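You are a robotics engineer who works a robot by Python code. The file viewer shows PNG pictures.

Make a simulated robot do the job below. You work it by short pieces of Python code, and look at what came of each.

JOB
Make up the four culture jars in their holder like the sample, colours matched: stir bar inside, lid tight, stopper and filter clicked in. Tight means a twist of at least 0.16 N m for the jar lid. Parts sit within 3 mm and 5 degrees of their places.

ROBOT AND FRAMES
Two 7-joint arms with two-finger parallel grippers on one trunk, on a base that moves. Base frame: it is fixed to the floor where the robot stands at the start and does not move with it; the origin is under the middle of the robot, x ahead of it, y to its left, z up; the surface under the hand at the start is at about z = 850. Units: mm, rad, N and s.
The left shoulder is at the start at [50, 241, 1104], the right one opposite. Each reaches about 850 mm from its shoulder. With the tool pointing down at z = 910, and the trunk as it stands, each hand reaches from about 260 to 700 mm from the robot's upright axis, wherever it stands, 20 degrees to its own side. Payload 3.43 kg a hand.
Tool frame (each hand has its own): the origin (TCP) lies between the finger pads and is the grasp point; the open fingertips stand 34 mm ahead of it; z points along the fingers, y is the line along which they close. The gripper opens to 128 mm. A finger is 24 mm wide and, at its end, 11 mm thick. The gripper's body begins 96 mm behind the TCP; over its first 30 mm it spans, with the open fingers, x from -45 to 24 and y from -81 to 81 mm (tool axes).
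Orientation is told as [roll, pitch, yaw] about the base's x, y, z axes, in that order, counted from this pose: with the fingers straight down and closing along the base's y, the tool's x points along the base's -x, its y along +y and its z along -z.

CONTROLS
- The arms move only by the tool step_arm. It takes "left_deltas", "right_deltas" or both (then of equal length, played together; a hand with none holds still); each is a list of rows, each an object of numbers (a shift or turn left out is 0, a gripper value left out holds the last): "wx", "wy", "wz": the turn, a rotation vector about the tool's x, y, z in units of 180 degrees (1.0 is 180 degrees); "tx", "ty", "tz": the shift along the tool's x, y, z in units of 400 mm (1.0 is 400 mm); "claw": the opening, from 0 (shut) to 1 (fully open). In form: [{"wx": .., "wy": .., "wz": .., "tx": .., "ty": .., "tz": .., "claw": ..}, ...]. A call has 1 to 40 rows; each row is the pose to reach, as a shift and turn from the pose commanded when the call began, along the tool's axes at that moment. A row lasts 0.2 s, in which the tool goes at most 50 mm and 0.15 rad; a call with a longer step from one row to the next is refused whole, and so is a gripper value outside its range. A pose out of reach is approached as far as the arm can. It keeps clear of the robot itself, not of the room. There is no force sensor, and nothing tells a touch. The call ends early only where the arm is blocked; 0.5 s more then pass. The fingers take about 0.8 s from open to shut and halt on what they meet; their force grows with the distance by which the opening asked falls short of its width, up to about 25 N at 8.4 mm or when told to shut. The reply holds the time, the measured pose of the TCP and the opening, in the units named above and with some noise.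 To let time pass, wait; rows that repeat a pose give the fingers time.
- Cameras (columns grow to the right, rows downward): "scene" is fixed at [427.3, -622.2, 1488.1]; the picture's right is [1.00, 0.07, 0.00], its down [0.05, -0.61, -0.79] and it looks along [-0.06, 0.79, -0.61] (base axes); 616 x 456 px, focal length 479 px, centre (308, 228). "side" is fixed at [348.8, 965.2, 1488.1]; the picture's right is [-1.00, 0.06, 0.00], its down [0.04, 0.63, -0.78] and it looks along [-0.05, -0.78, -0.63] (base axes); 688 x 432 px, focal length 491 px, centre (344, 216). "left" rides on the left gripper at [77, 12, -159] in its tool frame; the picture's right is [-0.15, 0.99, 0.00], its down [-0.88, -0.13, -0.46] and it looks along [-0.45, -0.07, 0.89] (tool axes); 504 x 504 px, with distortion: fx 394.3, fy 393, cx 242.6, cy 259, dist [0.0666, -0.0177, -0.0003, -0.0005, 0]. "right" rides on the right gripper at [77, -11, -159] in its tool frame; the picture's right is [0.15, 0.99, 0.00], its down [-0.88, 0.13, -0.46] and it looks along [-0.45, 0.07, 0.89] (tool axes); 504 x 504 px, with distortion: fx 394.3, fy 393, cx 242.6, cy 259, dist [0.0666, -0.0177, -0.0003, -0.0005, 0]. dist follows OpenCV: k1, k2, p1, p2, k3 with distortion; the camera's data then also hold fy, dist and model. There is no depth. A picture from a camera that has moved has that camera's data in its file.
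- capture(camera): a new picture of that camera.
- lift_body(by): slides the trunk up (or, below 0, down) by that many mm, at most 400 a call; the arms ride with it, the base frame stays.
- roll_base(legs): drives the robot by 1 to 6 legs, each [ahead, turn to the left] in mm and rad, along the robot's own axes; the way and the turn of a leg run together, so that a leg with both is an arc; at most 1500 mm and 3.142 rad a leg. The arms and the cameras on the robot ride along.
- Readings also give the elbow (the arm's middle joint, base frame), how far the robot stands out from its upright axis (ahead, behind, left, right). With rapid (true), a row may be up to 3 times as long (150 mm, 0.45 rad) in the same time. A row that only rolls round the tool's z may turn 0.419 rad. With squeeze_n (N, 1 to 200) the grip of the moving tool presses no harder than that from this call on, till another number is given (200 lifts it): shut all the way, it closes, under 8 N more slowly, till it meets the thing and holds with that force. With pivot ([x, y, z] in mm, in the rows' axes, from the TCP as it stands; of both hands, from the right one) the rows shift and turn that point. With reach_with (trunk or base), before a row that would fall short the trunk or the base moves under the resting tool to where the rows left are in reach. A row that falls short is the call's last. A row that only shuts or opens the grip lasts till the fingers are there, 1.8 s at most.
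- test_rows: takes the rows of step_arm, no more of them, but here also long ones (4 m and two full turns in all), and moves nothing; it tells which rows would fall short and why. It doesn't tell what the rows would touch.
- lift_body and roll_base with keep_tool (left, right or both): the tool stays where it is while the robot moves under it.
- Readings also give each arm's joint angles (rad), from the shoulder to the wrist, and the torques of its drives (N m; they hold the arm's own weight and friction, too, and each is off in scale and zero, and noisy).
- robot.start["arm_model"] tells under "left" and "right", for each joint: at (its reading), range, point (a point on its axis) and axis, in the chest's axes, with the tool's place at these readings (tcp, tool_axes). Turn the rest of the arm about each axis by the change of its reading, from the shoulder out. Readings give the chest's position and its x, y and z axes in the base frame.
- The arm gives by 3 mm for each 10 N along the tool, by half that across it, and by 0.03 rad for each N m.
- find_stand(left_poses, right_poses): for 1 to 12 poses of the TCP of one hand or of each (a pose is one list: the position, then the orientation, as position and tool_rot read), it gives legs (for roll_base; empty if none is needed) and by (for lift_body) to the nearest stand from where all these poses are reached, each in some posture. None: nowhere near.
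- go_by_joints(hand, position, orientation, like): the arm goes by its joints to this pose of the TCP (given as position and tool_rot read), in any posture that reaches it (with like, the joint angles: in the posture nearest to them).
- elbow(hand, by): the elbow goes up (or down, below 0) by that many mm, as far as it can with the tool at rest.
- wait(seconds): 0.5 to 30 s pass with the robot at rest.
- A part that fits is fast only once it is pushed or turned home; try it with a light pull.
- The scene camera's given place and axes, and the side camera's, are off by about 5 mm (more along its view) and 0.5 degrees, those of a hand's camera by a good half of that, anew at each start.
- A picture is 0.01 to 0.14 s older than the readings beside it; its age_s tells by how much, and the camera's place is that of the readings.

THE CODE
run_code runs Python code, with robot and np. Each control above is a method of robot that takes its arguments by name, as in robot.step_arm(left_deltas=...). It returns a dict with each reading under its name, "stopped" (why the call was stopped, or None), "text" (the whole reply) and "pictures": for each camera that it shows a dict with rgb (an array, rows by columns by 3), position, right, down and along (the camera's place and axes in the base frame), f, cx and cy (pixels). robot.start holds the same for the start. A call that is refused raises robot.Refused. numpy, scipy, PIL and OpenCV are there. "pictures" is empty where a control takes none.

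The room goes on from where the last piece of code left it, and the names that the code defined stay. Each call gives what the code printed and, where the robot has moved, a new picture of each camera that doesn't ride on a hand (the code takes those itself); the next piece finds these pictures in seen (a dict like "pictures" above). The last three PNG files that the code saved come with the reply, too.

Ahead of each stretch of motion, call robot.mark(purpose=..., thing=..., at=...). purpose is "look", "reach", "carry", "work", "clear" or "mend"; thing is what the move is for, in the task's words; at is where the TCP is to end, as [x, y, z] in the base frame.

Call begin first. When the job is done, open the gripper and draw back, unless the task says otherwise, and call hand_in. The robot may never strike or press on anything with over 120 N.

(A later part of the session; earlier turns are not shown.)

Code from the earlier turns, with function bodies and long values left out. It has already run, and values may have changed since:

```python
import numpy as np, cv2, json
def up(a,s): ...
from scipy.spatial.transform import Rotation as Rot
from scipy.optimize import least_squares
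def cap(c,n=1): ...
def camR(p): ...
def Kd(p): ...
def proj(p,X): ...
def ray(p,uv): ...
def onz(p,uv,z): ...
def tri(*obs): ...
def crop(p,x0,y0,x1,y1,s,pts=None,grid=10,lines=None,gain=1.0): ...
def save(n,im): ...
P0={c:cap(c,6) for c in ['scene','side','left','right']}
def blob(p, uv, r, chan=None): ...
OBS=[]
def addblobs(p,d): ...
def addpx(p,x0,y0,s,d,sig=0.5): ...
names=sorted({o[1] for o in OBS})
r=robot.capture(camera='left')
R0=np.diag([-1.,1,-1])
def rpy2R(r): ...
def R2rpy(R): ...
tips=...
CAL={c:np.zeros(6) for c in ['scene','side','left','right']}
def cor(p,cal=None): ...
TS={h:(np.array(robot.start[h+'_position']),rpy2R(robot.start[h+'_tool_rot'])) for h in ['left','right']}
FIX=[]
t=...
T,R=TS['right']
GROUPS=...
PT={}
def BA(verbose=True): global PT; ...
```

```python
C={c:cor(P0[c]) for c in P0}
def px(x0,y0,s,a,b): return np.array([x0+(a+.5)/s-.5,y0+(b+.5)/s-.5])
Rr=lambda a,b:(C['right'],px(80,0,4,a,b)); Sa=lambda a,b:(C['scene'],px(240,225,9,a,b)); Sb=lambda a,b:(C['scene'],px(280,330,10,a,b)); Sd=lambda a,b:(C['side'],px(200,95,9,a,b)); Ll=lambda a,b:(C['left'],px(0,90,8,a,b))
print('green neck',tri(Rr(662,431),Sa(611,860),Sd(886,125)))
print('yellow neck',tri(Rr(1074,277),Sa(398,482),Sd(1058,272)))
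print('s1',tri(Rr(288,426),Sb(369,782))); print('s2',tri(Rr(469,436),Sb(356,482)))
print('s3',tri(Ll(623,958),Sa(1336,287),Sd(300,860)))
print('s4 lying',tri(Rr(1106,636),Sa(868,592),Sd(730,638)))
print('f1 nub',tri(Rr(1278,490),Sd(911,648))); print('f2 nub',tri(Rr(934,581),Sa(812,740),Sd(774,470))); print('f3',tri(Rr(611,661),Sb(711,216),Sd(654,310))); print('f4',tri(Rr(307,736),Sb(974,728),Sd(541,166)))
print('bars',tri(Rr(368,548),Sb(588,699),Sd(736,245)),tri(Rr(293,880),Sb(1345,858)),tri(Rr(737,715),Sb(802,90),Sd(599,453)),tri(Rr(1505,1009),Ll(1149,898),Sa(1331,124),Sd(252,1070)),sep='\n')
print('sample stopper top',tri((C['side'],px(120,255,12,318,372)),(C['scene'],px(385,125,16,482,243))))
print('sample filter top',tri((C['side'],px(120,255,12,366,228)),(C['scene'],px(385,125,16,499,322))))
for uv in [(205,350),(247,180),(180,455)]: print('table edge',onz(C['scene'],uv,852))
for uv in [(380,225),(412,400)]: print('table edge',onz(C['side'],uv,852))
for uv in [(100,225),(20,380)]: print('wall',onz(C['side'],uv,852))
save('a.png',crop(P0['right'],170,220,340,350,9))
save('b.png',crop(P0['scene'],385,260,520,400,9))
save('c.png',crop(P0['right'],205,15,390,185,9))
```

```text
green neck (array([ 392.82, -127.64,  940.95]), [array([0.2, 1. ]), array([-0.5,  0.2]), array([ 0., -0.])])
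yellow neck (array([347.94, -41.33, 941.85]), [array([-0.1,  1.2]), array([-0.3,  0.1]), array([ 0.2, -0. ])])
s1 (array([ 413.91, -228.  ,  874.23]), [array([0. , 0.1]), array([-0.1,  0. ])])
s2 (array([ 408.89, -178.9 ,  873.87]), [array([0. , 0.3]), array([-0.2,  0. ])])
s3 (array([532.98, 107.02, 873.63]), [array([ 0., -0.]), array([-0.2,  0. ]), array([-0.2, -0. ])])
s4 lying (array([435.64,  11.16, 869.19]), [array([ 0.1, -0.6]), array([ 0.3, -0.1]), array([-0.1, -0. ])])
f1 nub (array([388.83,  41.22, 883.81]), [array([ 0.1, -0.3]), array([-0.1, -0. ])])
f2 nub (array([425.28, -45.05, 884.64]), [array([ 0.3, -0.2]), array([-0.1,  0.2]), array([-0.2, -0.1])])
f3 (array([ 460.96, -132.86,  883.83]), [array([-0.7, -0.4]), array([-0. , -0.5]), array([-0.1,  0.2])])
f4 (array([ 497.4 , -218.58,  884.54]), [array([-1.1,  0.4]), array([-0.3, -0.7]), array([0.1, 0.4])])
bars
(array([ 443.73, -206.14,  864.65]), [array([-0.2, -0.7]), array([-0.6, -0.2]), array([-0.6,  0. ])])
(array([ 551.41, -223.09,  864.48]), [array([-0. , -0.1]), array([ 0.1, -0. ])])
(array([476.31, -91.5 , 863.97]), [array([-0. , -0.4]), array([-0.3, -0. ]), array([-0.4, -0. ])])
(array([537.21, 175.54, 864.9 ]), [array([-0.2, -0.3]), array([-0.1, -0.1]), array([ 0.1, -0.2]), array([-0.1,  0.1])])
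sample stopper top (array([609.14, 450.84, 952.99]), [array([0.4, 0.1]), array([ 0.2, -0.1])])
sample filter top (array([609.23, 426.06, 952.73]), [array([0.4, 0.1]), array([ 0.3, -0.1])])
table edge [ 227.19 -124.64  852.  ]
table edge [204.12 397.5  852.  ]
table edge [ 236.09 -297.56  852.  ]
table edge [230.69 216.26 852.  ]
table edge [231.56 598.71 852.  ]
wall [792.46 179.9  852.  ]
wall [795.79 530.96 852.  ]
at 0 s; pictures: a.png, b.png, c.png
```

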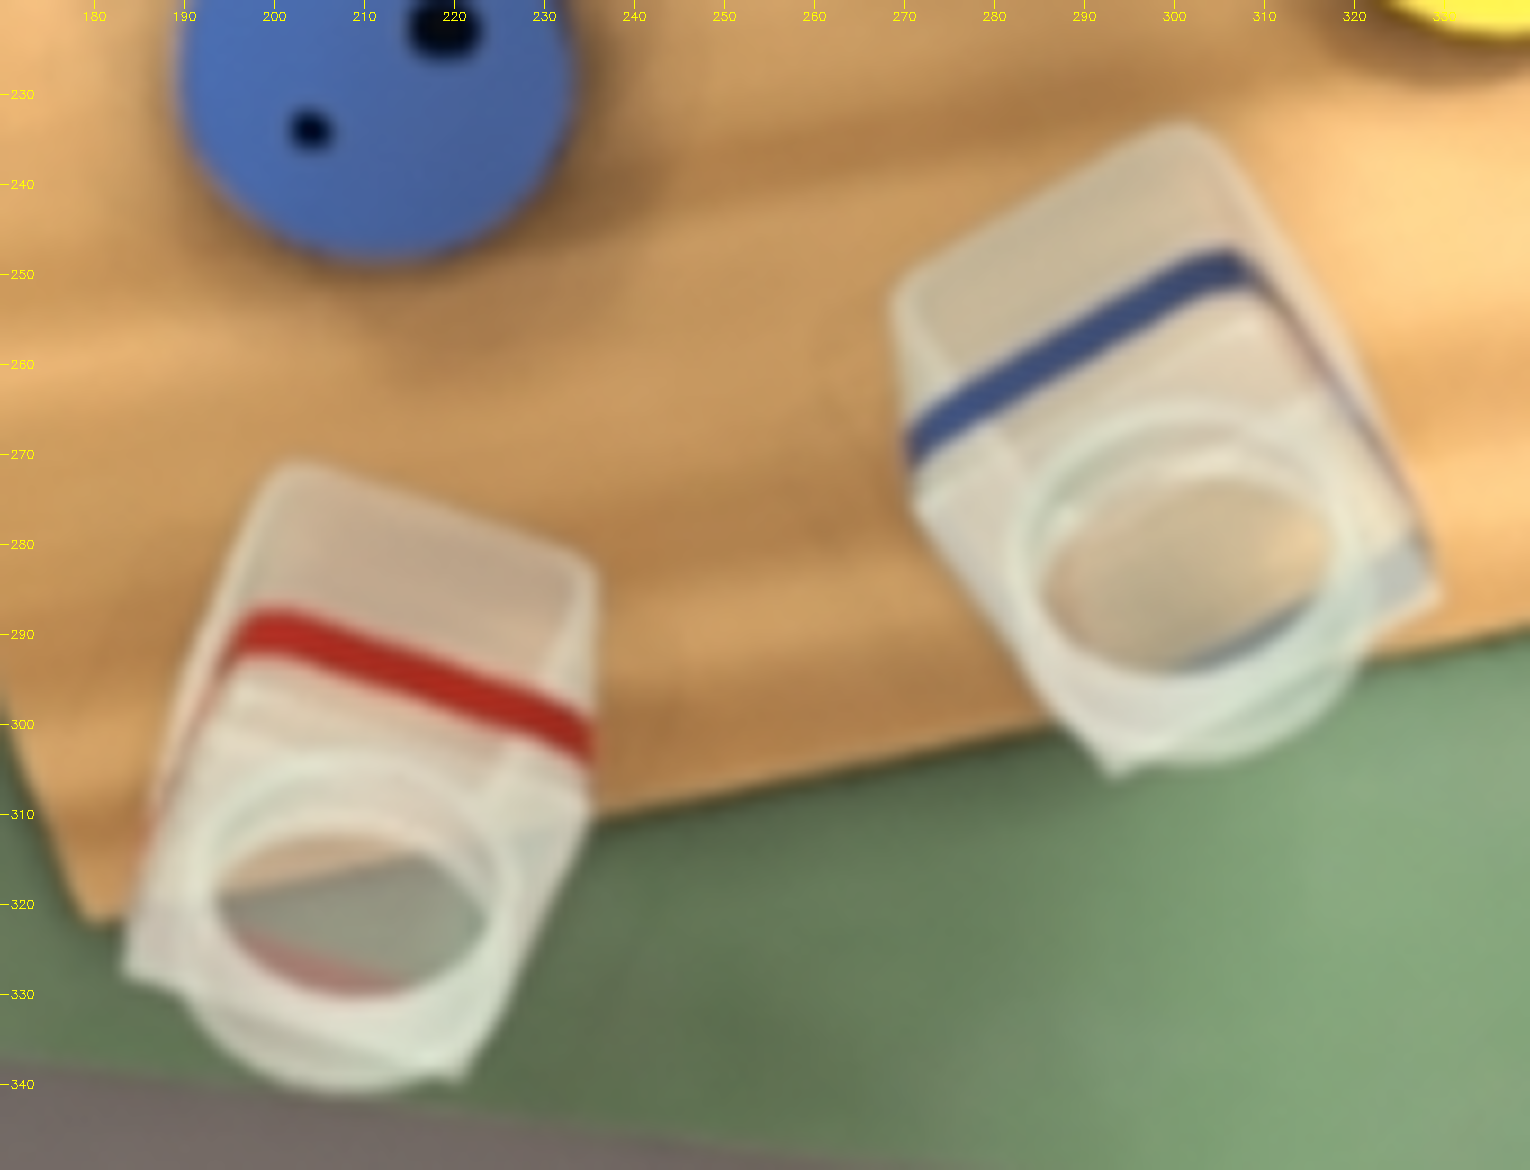

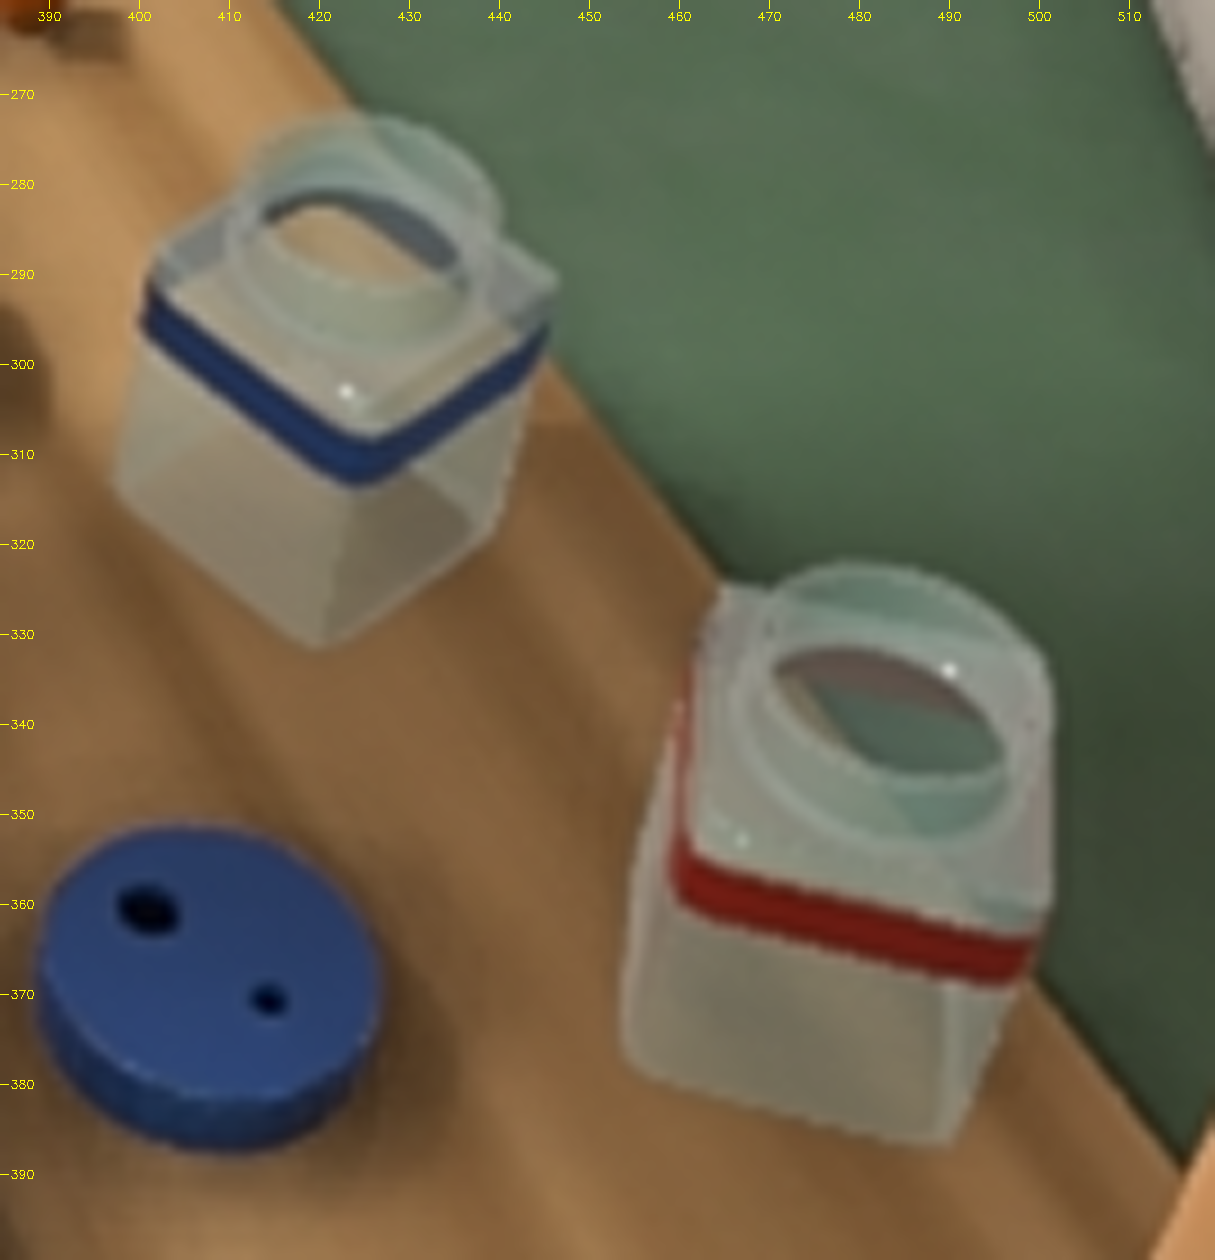

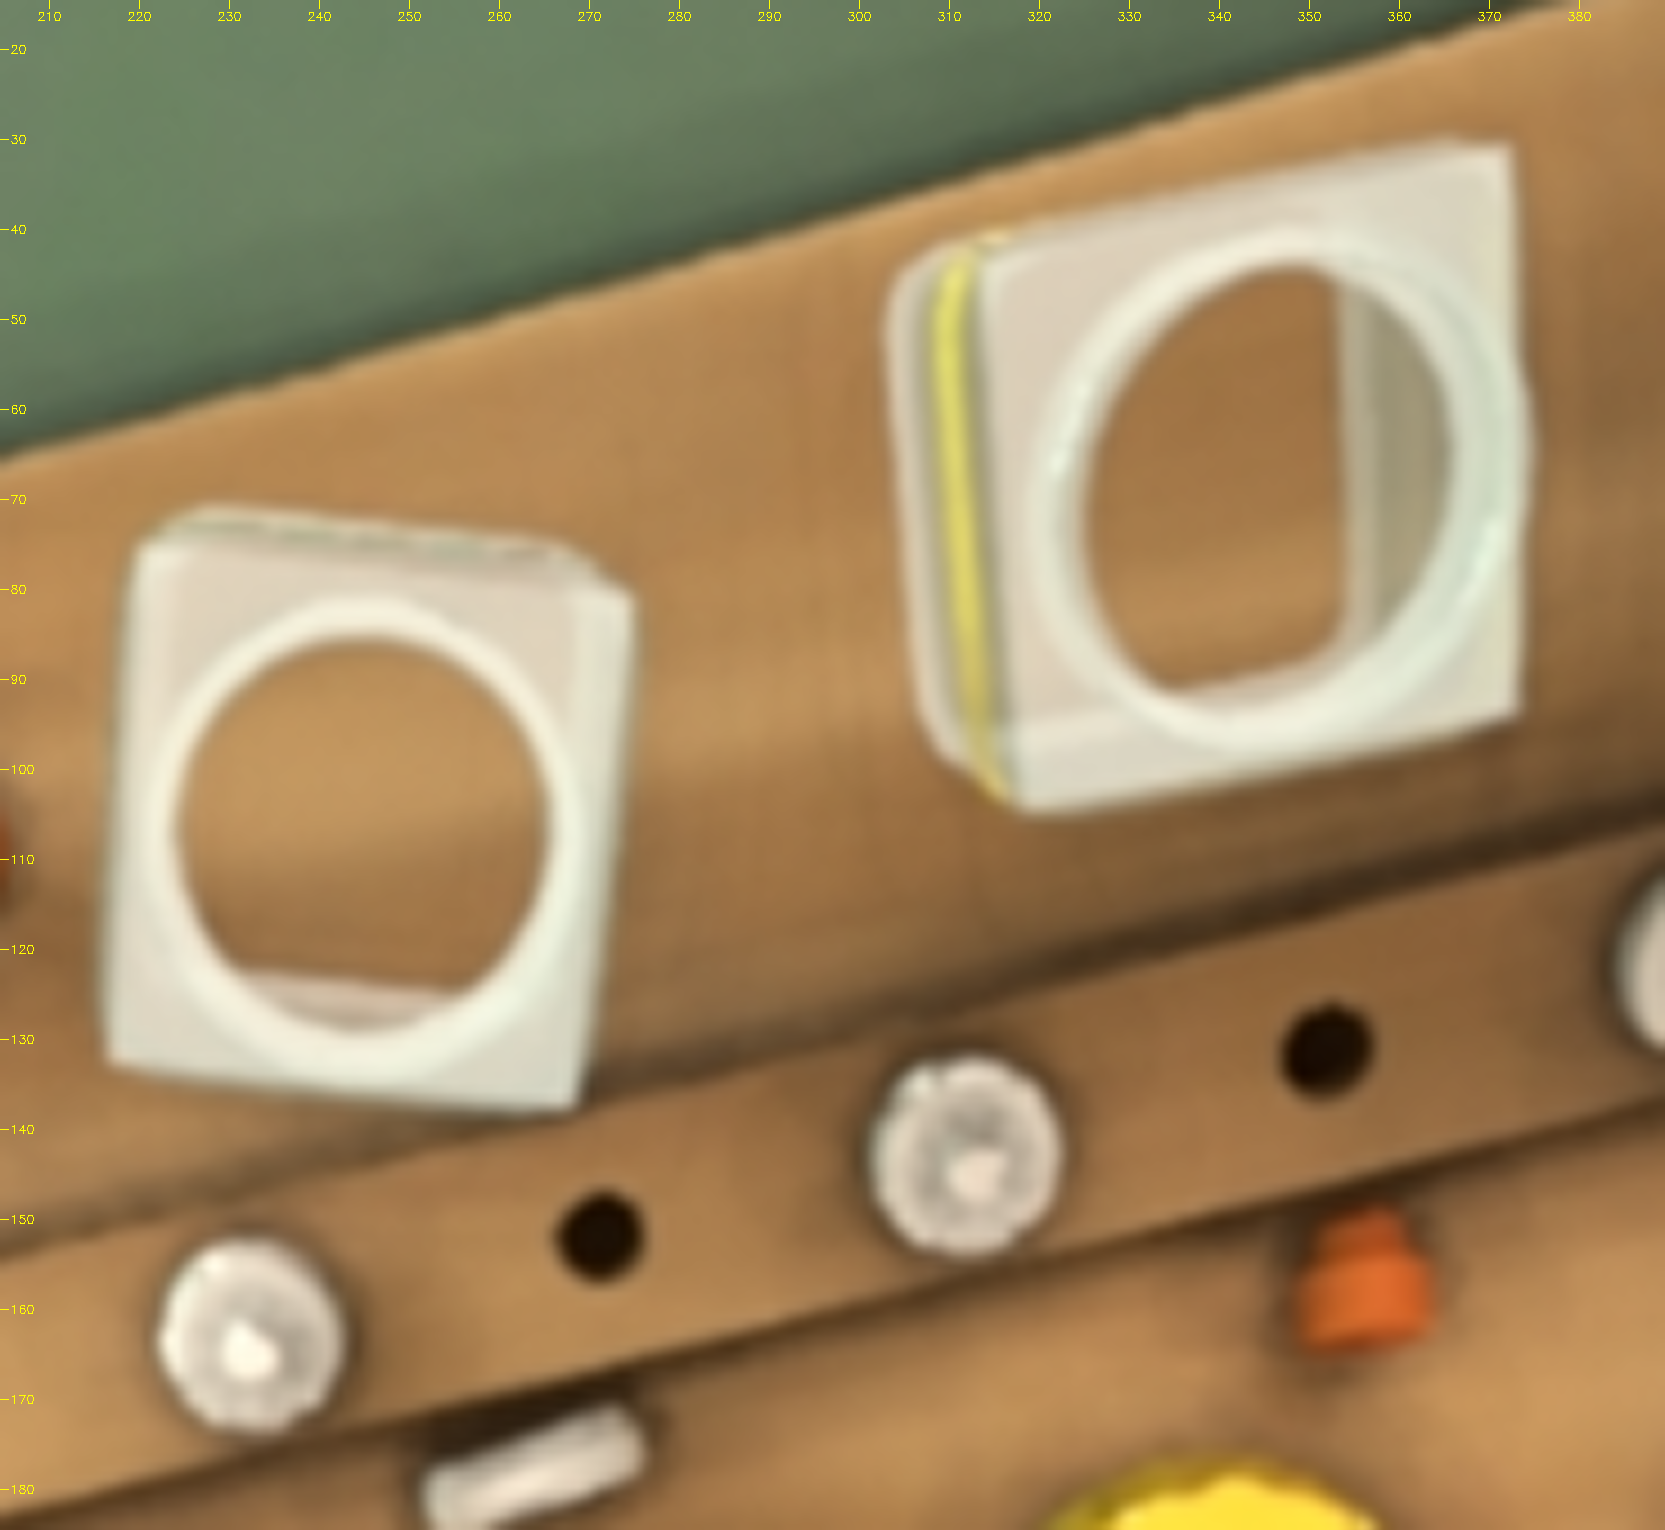

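```python
Rc=lambda a,b:(C['right'],px(205,15,9,a,b)); Ra=lambda a,b:(C['right'],px(170,220,9,a,b)); Sc=lambda a,b:(C['scene'],px(385,260,9,a,b))
def rz(a): return Rot.from_rotvec([0,0,a]).as_matrix()
JO={'g':[((-1,-1),Rc(137,545)),((-1,1),Rc(636,596)),((1,1),Rc(581,1110)),((1,-1),Rc(104,1066)),((-1,1),Sa(461,803))],
    'y':[((-1,1),Rc(1512,143)),((1,1),Rc(1522,715)),((1,-1),Rc(1018,818)),((-1,1),Sa(230,470))],
    'r':[((1,-1),Ra(120,975)),((1,1),Ra(462,1083)),((-1,1),Ra(592,812)),((-1,1),Sc(724,581))],
    'b':[((1,-1),Ra(1112,781)),((1,1),Ra(1445,598)),((-1,-1),Ra(910,507)),((1,1),Sc(558,275)),((-1,1),Sc(153,245))]}
def f(x):
    res=[]
    for i,k in enumerate('gyrb'):
        for (sx,sy),(p,uv) in JO[k]:
            X=np.r_[x[3*i:3*i+2],x[13]]+rz(x[3*i+2])@np.array([sx,sy,0])*x[12]/2
            res+=list(proj(p,X)[0]-uv)
    return res
s=least_squares(f,[392,-127,0,348,-41,.2,640,-160,-.2,580,-40,.7,53,925]); print(s.x,s.fun)
JAR={k:s.x[3*i:3*i+3].copy() for i,k in enumerate('gyrb')}
def circ(c,r,n=48,R=np.eye(3)):
    a=np.linspace(0,2*np.pi,n+1); return np.array(c,float)+np.c_[r*np.cos(a),r*np.sin(a),0*a]@R.T
def sq(c,w,yaw): return np.array(c,float)+np.array([[-1,-1,0],[1,-1,0],[1,1,0],[-1,1,0],[-1,-1,0]])@rz(yaw).T*w/2
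def jarlines(p,j,z0=858.5,W=s.x[12],hs=s.x[13]-858.5,hn=82.5):
    c=lambda h:[j[0],j[1],z0+h]
    return [proj(p,sq(c(0),W,j[2])),proj(p,sq(c(hs),W,j[2])),proj(p,circ(c(hn),24)),proj(p,circ(c(hn),20.5))]
save('a.png',crop(P0['right'],170,15,390,350,5,lines=sum([jarlines(C['right'],j) for j in JAR.values()],[])))
save('b.png',crop(P0['scene'],255,255,520,400,6,lines=sum([jarlines(C['scene'],j) for j in JAR.values()],[])))
```

```text
[ 395.2  -126.88    0.05  347.82  -38.      0.32  658.31 -133.33   -0.25  589.87  -28.05    0.57   54.48  913.6 ] [  0.65  -0.57   0.95  -0.2   -0.17   0.52   0.76   0.13   0.63   4.53   1.13  -0.02   0.02   0.65   0.38  -0.34   0.08   4.04   0.79  -1.11   0.91  -0.45
   1.89  -1.1    2.73   4.21  -5.84   1.52  -2.65   7.43   0.69  -1.39 -14.9  -12.36   4.78   1.53]
at 0 s; pictures: a.png, b.png
```

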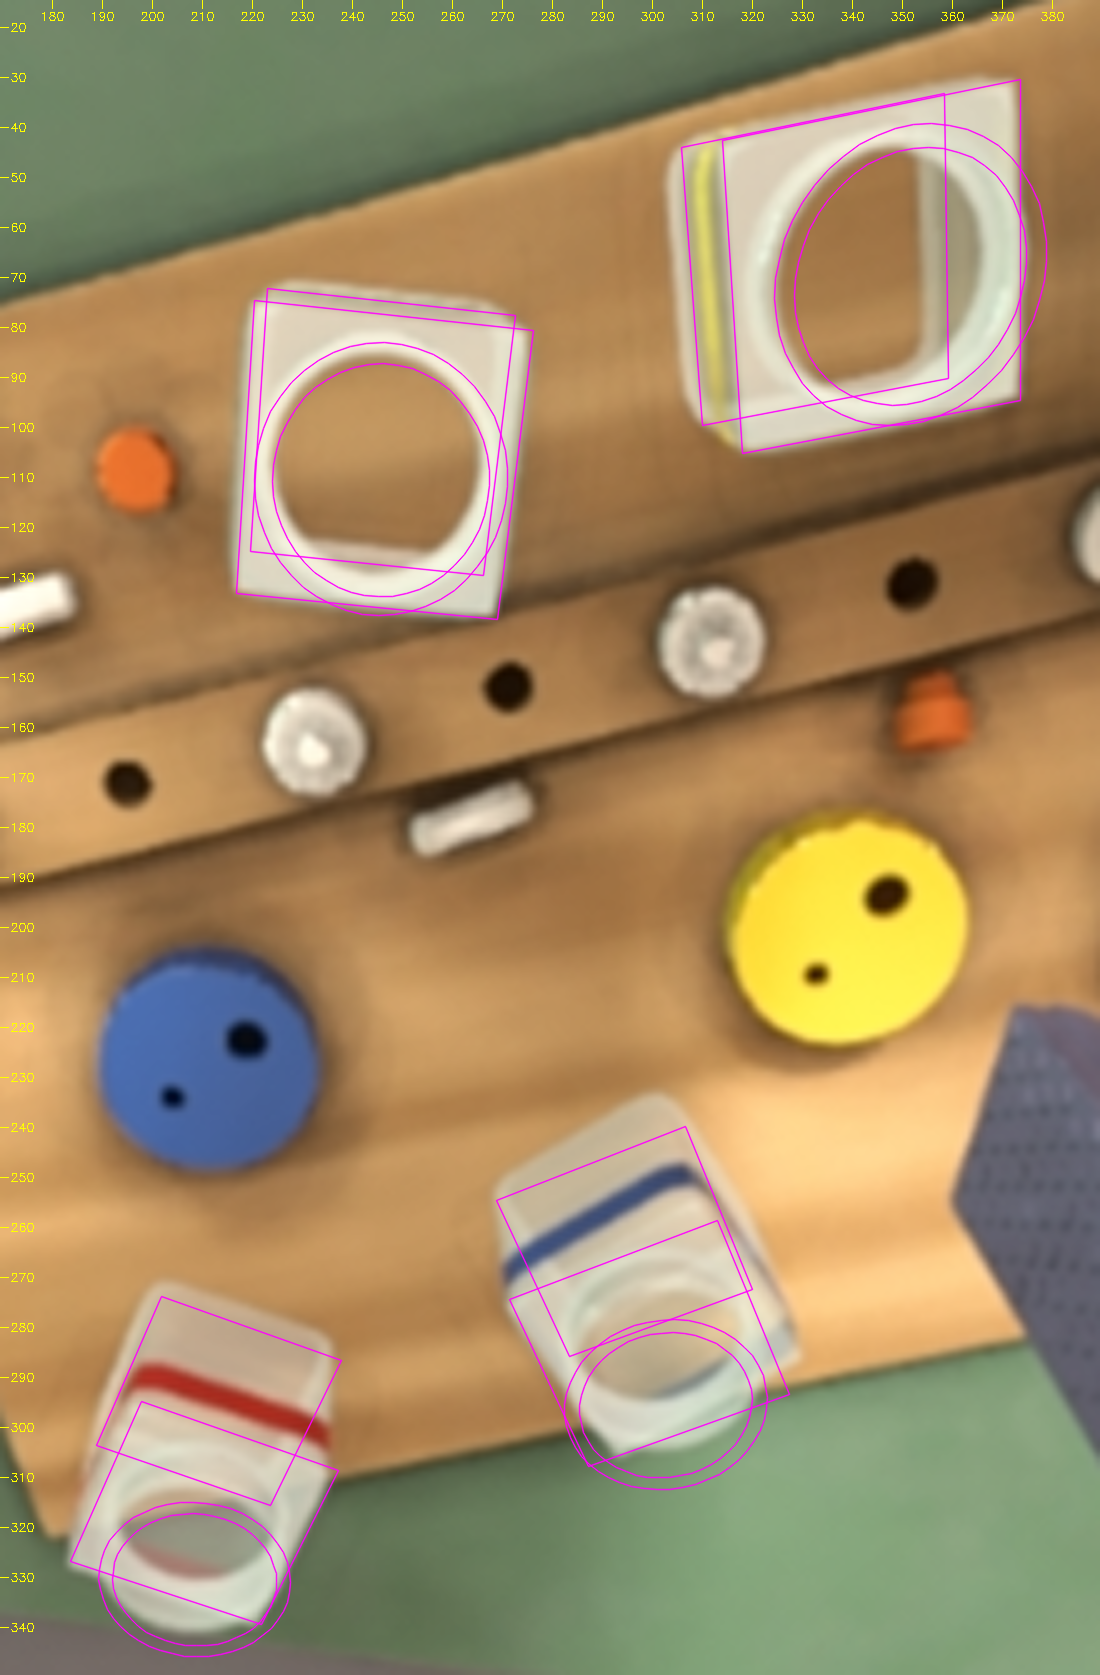

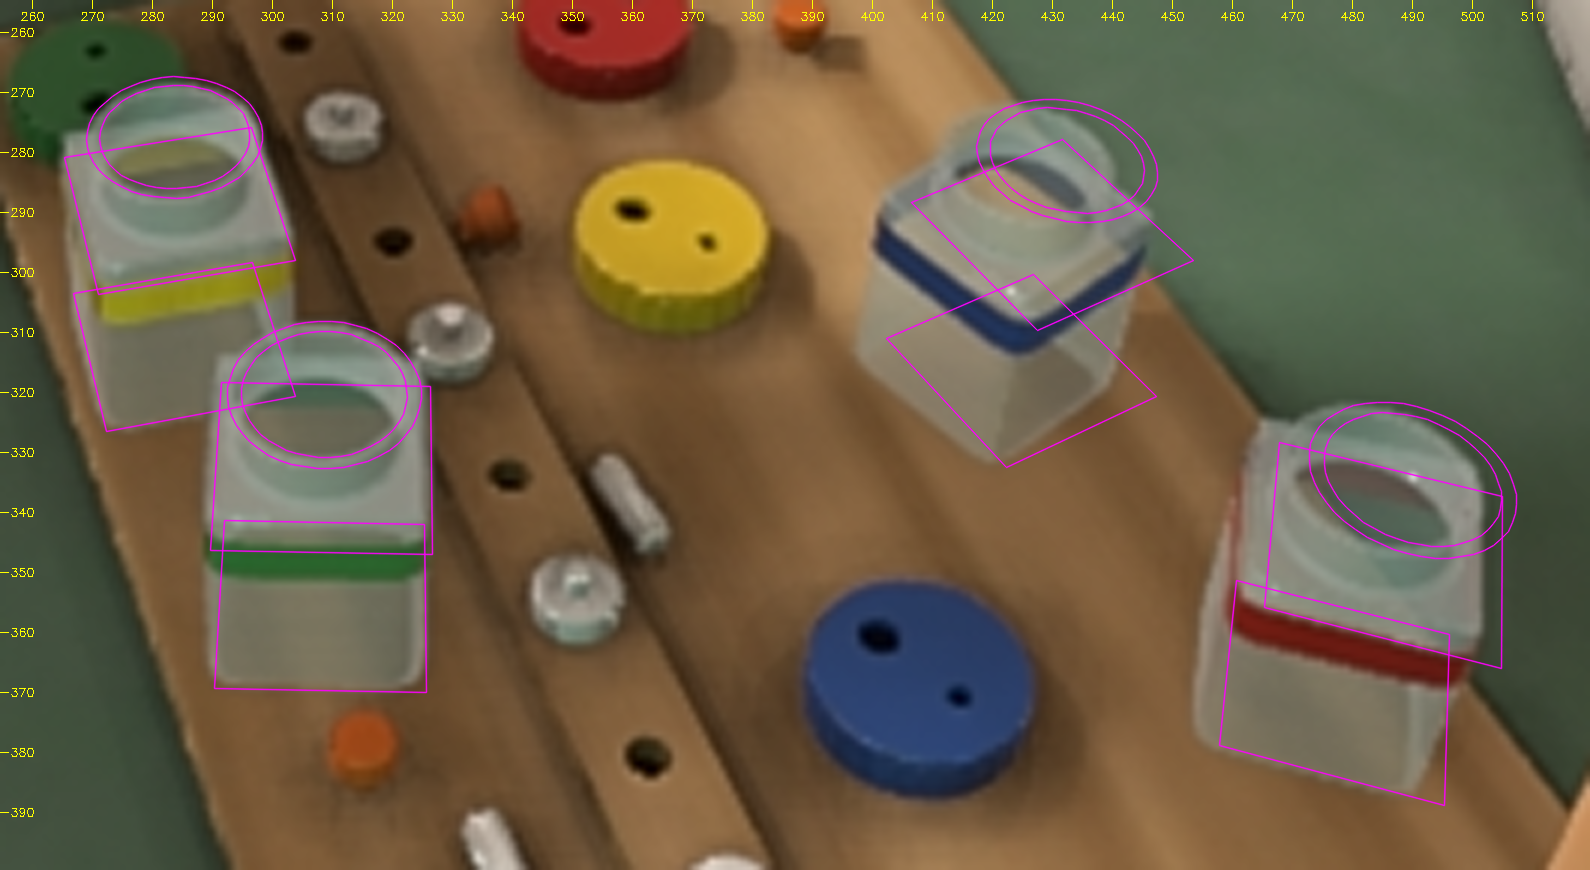

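```python
JO['b'][3]=((1,-1),Sc(558,275))
s=least_squares(f,[392,-127,0,348,-41,.2,640,-160,-.2,580,-40,.7,53,925]); print(s.x,s.fun)
JAR={k:s.x[3*i:3*i+3].copy() for i,k in enumerate('gyrb')}
def jarlines(p,j,z0=858.5,W=54,hs=65,hn=80):
    c=lambda h:[j[0],j[1],z0+h]
    return [proj(p,sq(c(0),W,j[2])),proj(p,sq(c(hs),W,j[2])),proj(p,circ(c(hn),23.5)),proj(p,circ(c(hn),20))]
save('a.png',crop(P0['right'],170,15,390,350,5,lines=sum([jarlines(C['right'],j) for j in JAR.values()],[])))
save('b.png',crop(P0['scene'],255,255,520,400,6,lines=sum([jarlines(C['scene'],j) for j in JAR.values()],[])))
```

```text
[ 393.88 -127.7     0.06  348.    -41.4     0.33  650.75 -134.93   -0.24  578.27  -31.23    0.75   52.47  926.51] [ 0.01 -0.12 -0.04 -0.26 -0.65  0.14  0.58  0.19  0.07 -0.19 -0.    0.01 -0.3   0.13  0.45 -0.17  0.05  0.34 -0.15  0.13 -0.12  0.23  0.14 -0.33 -0.   -0.18
  0.02 -0.23  0.1  -0.02 -0.07  0.22  0.44  0.17 -0.42 -0.15]
at 0 s; pictures: a.png, b.png
```

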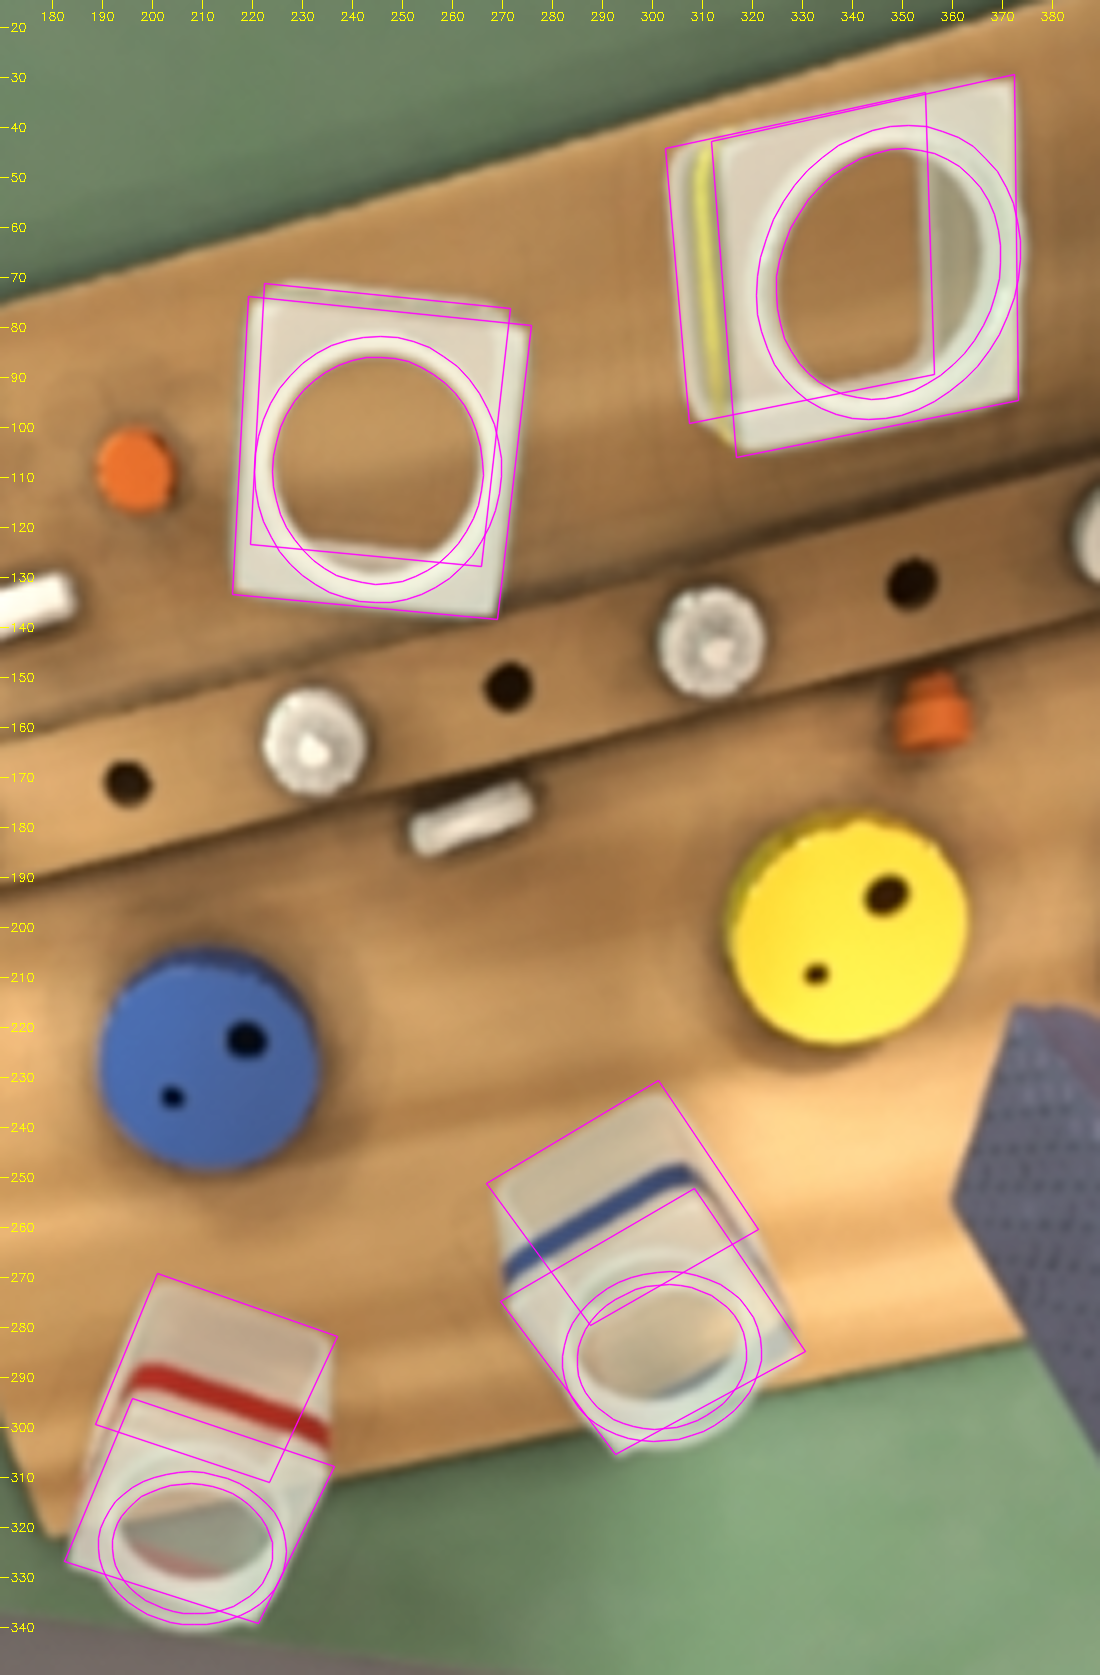

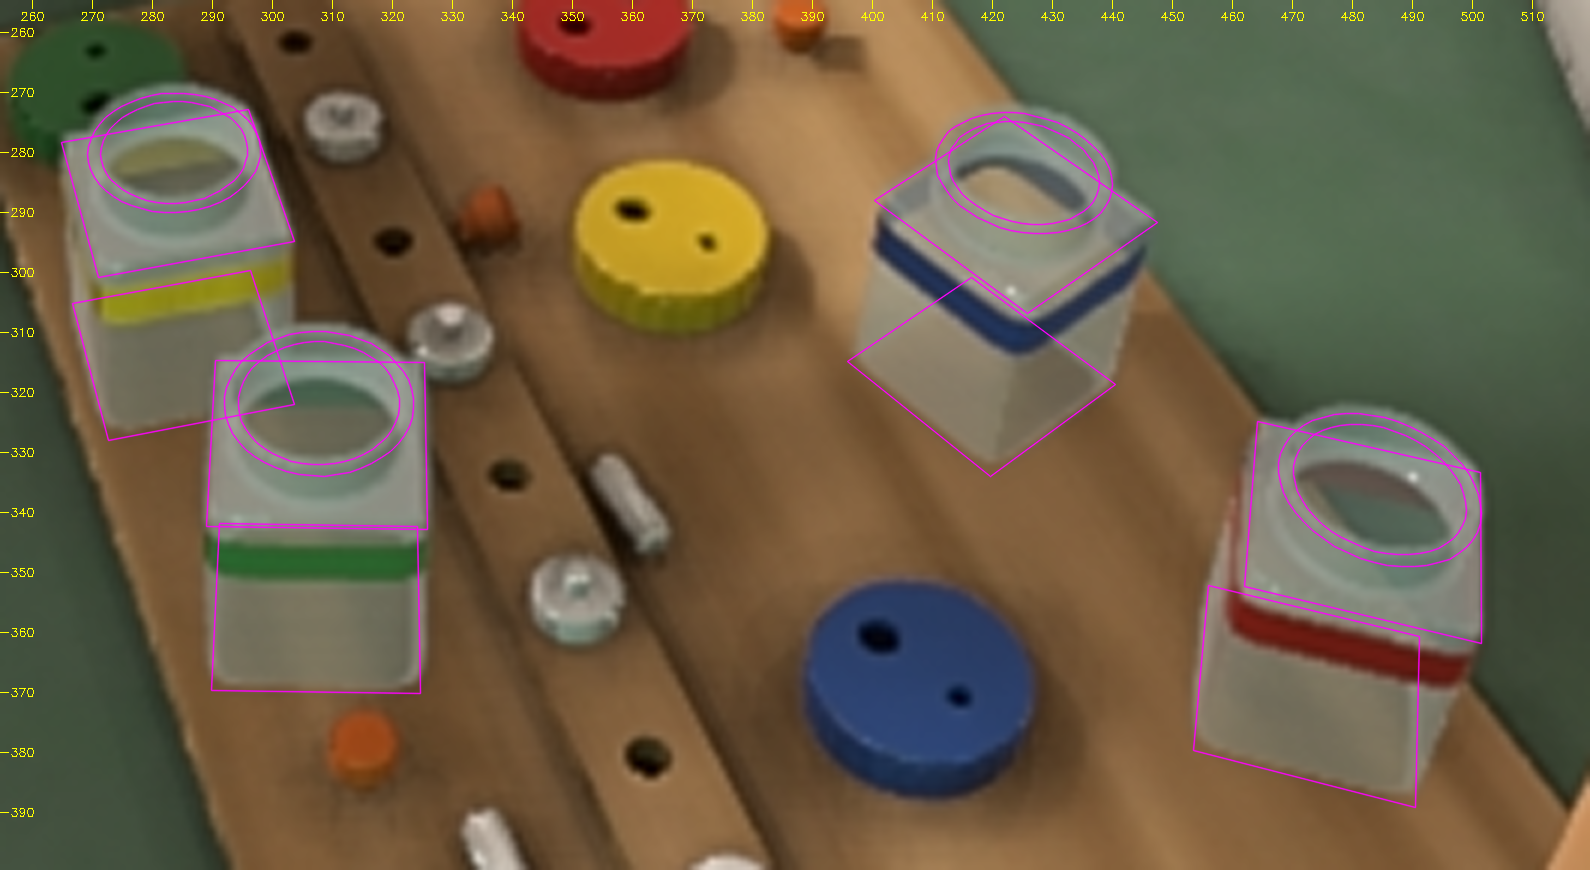

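```python
AM=robot.start['arm_model']
def rodr(a,t):
    K=np.array([[0,-a[2],a[1]],[a[2],0,-a[0]],[-a[1],a[0],0]]); return np.eye(3)+np.sin(t)*K+(1-np.cos(t))*K@K
MD={h:dict(at=np.array(m['at']),rng=np.array(m['range']),pt=np.array(m['point']),ax=np.array(m['axis'])/np.linalg.norm(m['axis'],axis=1)[:,None],tcp=np.array(m['tcp']),R=np.array(m['tool_axes']).T) for h,m in AM.items()}
def fk(h,q):
    m=MD[h]; R=np.eye(3); t=np.zeros(3); pts=[]; axs=[]
    for i in range(7):
        pts.append(R@m['pt'][i]+t); axs.append(R@m['ax'][i])
        Ri=rodr(m['ax'][i],q[i]-m['at'][i]); t=t+R@(m['pt'][i]-Ri@m['pt'][i]); R=R@Ri
    return R@m['tcp']+t,R@m['R'],np.array(pts),np.array(axs)
def jac(h,q):
    T,R,pts,axs=fk(h,q); return np.r_[np.cross(axs,T-pts).T,axs.T]
def ik(h,T,R,q0,it=80,wn=0.0):
    m=MD[h]; q=np.array(q0,float); lo,hi=m['rng'].T
    for i in range(it):
        Tc,Rc_,pts,axs=fk(h,q); e=np.r_[T-Tc,300*Rot.from_matrix(R@Rc_.T).as_rotvec()]
        if np.linalg.norm(e)<.05: break
        J=np.r_[np.cross(axs,Tc-pts).T,300*axs.T]
        free=np.ones(7,bool)
        for k in range(3):
            Jf=J*free; dq=Jf.T@np.linalg.solve(Jf@Jf.T+100*np.eye(6),e)
            bad=((q>=hi-1e-6)&(dq>0))|((q<=lo+1e-6)&(dq<0))
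            if not bad.any(): break
            free&=~bad
        dq*=min(1,.3/max(abs(dq).max(),1e-9)); q=np.clip(q+dq,lo,hi)
    return q,np.linalg.norm(e)
q=MD['left']['at'].copy()
for e in [0.035,0.3,0.6,1,2,2.5]:
    q[3]=e; T,R,pts,axs=fk('left',q); print(e,np.linalg.norm(pts[5]-pts[1]))
PK={k:np.mean([PT[k+str(i)] for i in range(4)],0) for k in 'gbyr'}; print(PK)
hy=np.arctan2(*(PK['r']-PK['g'])[[1,0]])-np.pi/2; print('holder yaw',hy)
LID={k:(PT[k+'B']+PT[k+'S'])/2 for k in 'gbyr'}; print(LID)
poses=[[*PK[k][:2],960,0,0,hy] for k in 'gr']+[[651,-135,930,0,0,-.24],[551,-223,895,0,0,0],[414,-228,900,0,0,0],[311,56,895,0,0,0],[537,175,895,0,0,0]]
print(robot.find_stand(left_poses=poses))
```

```text
0.035 610.6210677250964
0.3 609.1426497488314
0.6 594.5943856180484
1 554.5312168393876
2 363.3414089989247
2.5 230.49956441589327
{'g': array([320.17, 288.11, 879.59]), 'b': array([342.33, 366.91, 879.59]), 'y': array([364.75, 445.31, 879.58]), 'r': array([386.88, 523.86, 879.59])}
holder yaw -0.2757724168242339
{'g': array([310.79,  56.23, 874.74]), 'b': array([ 547.87, -147.17,  874.73]), 'y': array([488.65,   4.74, 874.75]), 'r': array([469.54, 101.67, 874.75])}
{'stopped': None, 'text': 'legs: [[0.0, -1.571], [-150.0, 0.0]]\nby: -200.0', 'legs': [[0.0, -1.571], [-150.0, 0.0]], 'by': -200.0, 'pictures': {}}
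at 0 s; pictures: scene, side
```

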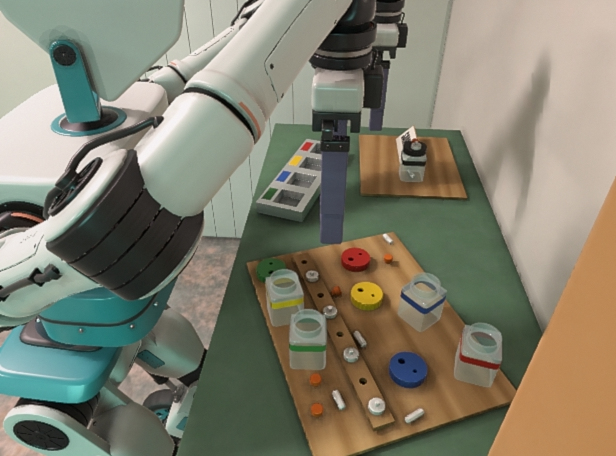

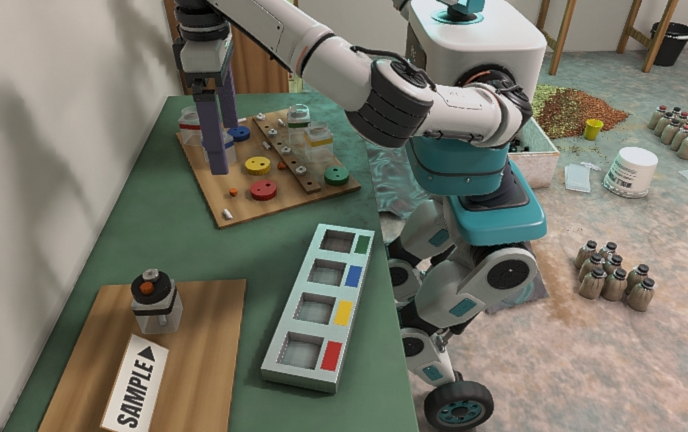

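```python
save('a.png',crop(P0['side'],350,0,688,432,3.5,grid=20))
save('b.png',crop(P0['scene'],0,60,260,456,3.5,grid=20))
for n,uv,z in [('wheel',(458,405),90),('bottles',(585,295),0),('crate',(555,183),0),('crate',(530,190),0),('tub',(625,195),0),('sheet',(545,298),0),('sheet',(480,315),0)]: print(n,onz(C['side'],uv,z))
for n,uv,z in [('wheel',(175,410),90),('wheel2',(150,440),90)]: print(n,onz(C['scene'],uv,z))
for uv in [(168,96),(300,93)]: print('table end',onz(C['side'],uv,852))
for uv in [(274,124),(460,130)]: print('table end',onz(C['scene'],uv,852))
```

```text
wheel [-47.62 184.61  90.  ]
bottles [-696.43 -301.7     0.  ]
crate [ -884.11 -1068.57     0.  ]
crate [ -731.36 -1016.07     0.  ]
tub [-1196.2   -942.72     0.  ]
sheet [-530.51 -296.5     0.  ]
sheet [-248.27 -228.3     0.  ]
wheel [-52.06 220.56  90.  ]
wheel2 [-98.09 116.93  90.  ]
table end [ 782.68 -410.34  852.  ]
table end [ 395.01 -405.08  852.  ]
table end [229.53 721.04 852.  ]
table end [784.09 727.1  852.  ]
at 0 s; pictures: a.png, b.png
```

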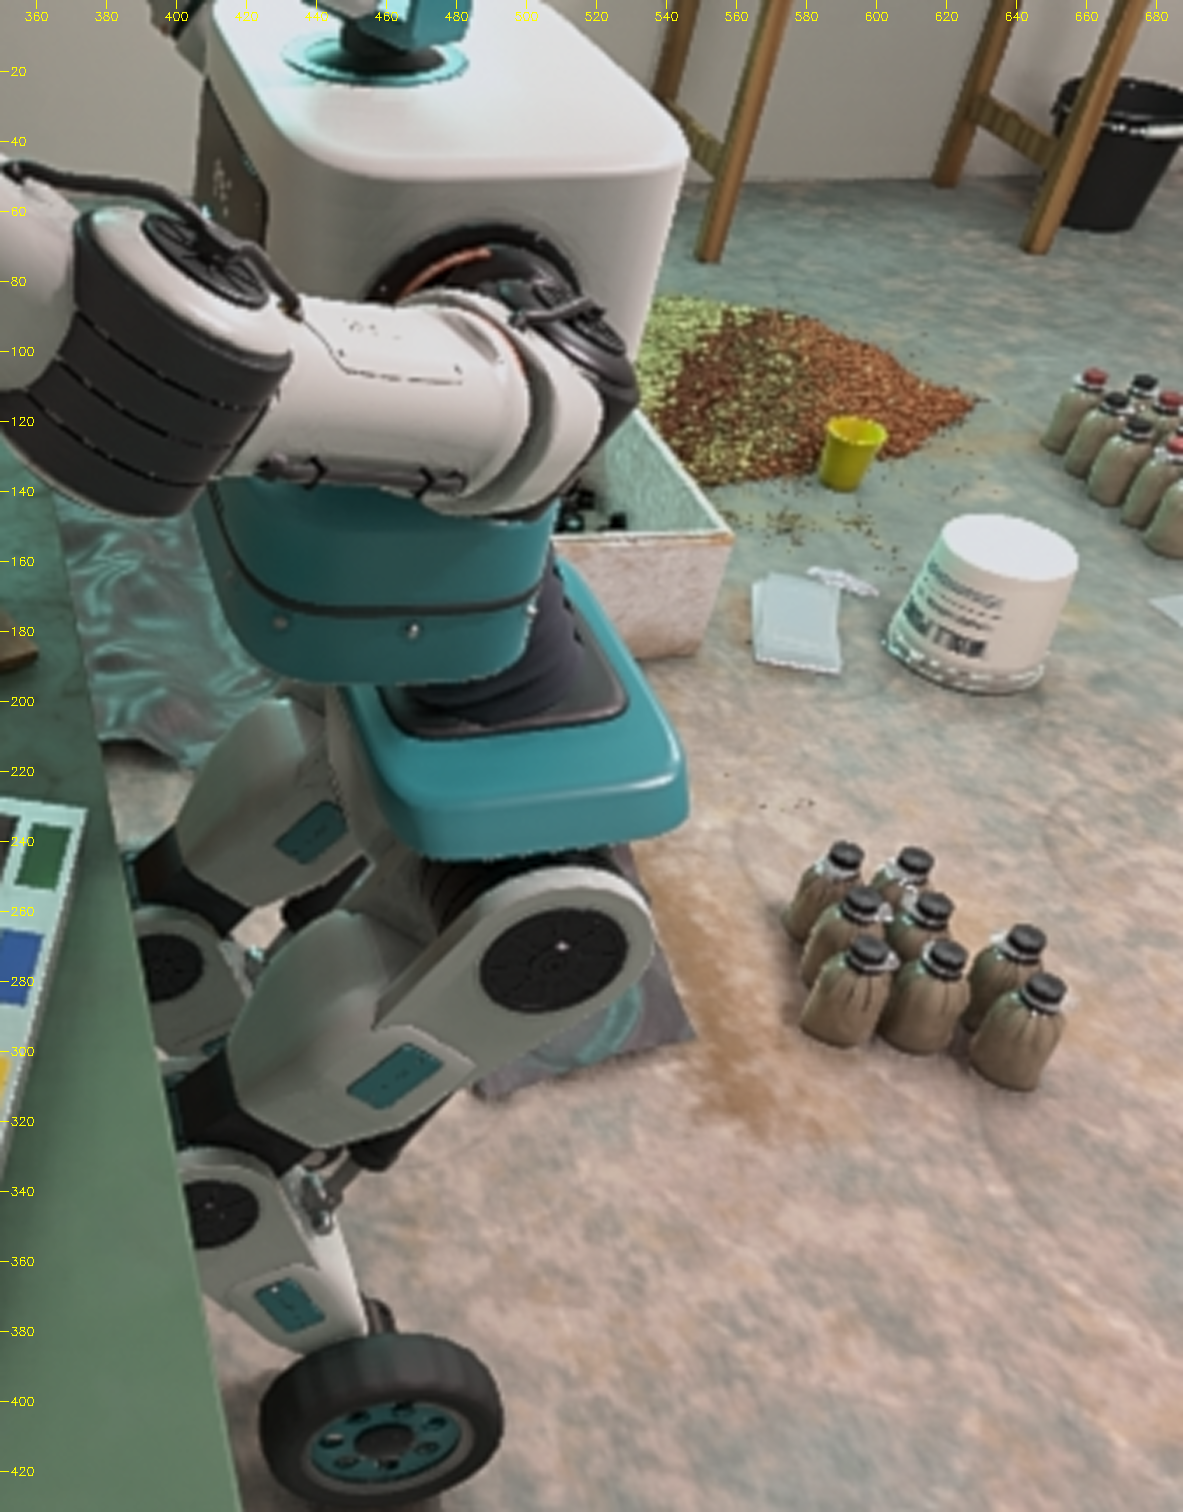

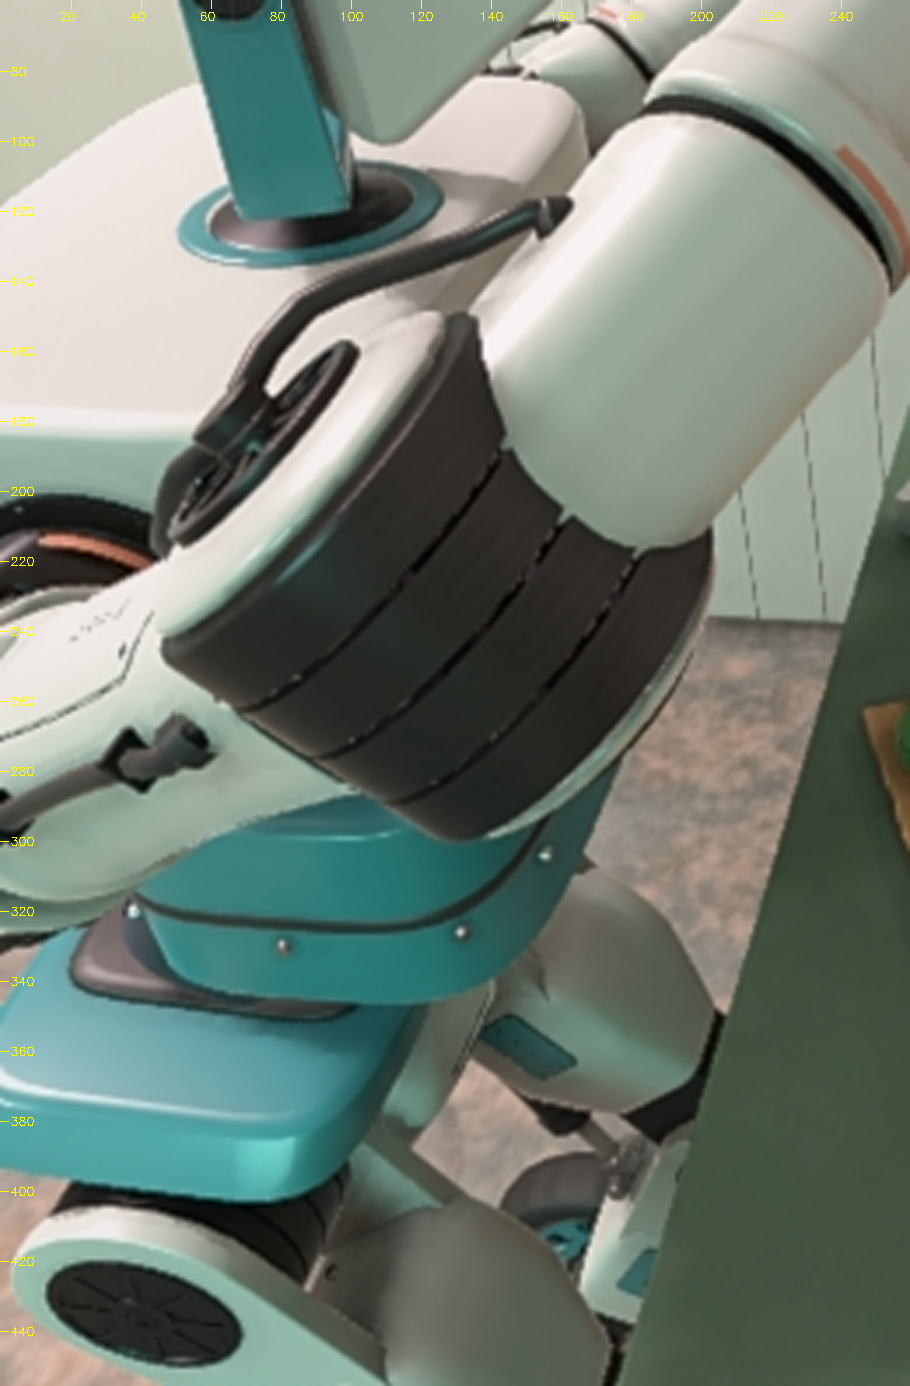

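```python
def ony(p,uv,y):
    v=ray(p,uv)[0]; return p['position']+v*(y-p['position'][1])/v[1]
for y in [150,200,250]:
    print(y,'Lknee',ony(C['side'],(411,345),y),'hip',ony(C['side'],(508,273),y),'wheel',ony(C['side'],(459,412),y))
print('Rknee',[ony(C['side'],(397,276),y) for y in (-100,-150,-200)])
print('chest teal',[ony(C['side'],uv,130) for uv in [(410,165),(425,190),(500,185)]],[ony(C['scene'],uv,-130) for uv in [(165,320),(140,345),(50,340)]])
print('hip scene',[ony(C['scene'],(40,435),y) for y in (-150,-200,-250)])
save('a.png',crop(P0['left'],150,0,504,120,4,gain=1.3))
save('b.png',crop(P0['scene'],120,220,260,456,5,gain=1.5))
```

```text
150 Lknee [114.47 150.   357.55] hip [-100.98  150.    625.57] wheel [-74.94 150.   -15.67]
200 Lknee [128.89 200.   426.84] hip [-73.35 200.   678.43] wheel [-48.91 200.    76.52]
250 Lknee [143.3  250.   496.14] hip [-45.72 250.   731.28] wheel [-22.88 250.   168.71]
Rknee [array([ 117.37, -100.  ,  371.37]), array([ 106.47, -150.  ,  318.99]), array([  95.58, -200.  ,  266.6 ])]
chest teal [array([162.45, 130.  , 936.07]), array([124.78, 130.  , 871.24]), array([-36.66, 130.  , 876.84])] [array([ 175.9 , -130.  ,  925.27]), array([ 123.29, -130.  ,  861.17]), array([ -27.34, -130.  ,  859.31])]
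hip scene [array([-126.72, -150.  ,  589.91]), array([ -66.36, -200.  ,  687.18]), array([  -6.  , -250.  ,  784.46])]
at 0 s; pictures: a.png, b.png
```

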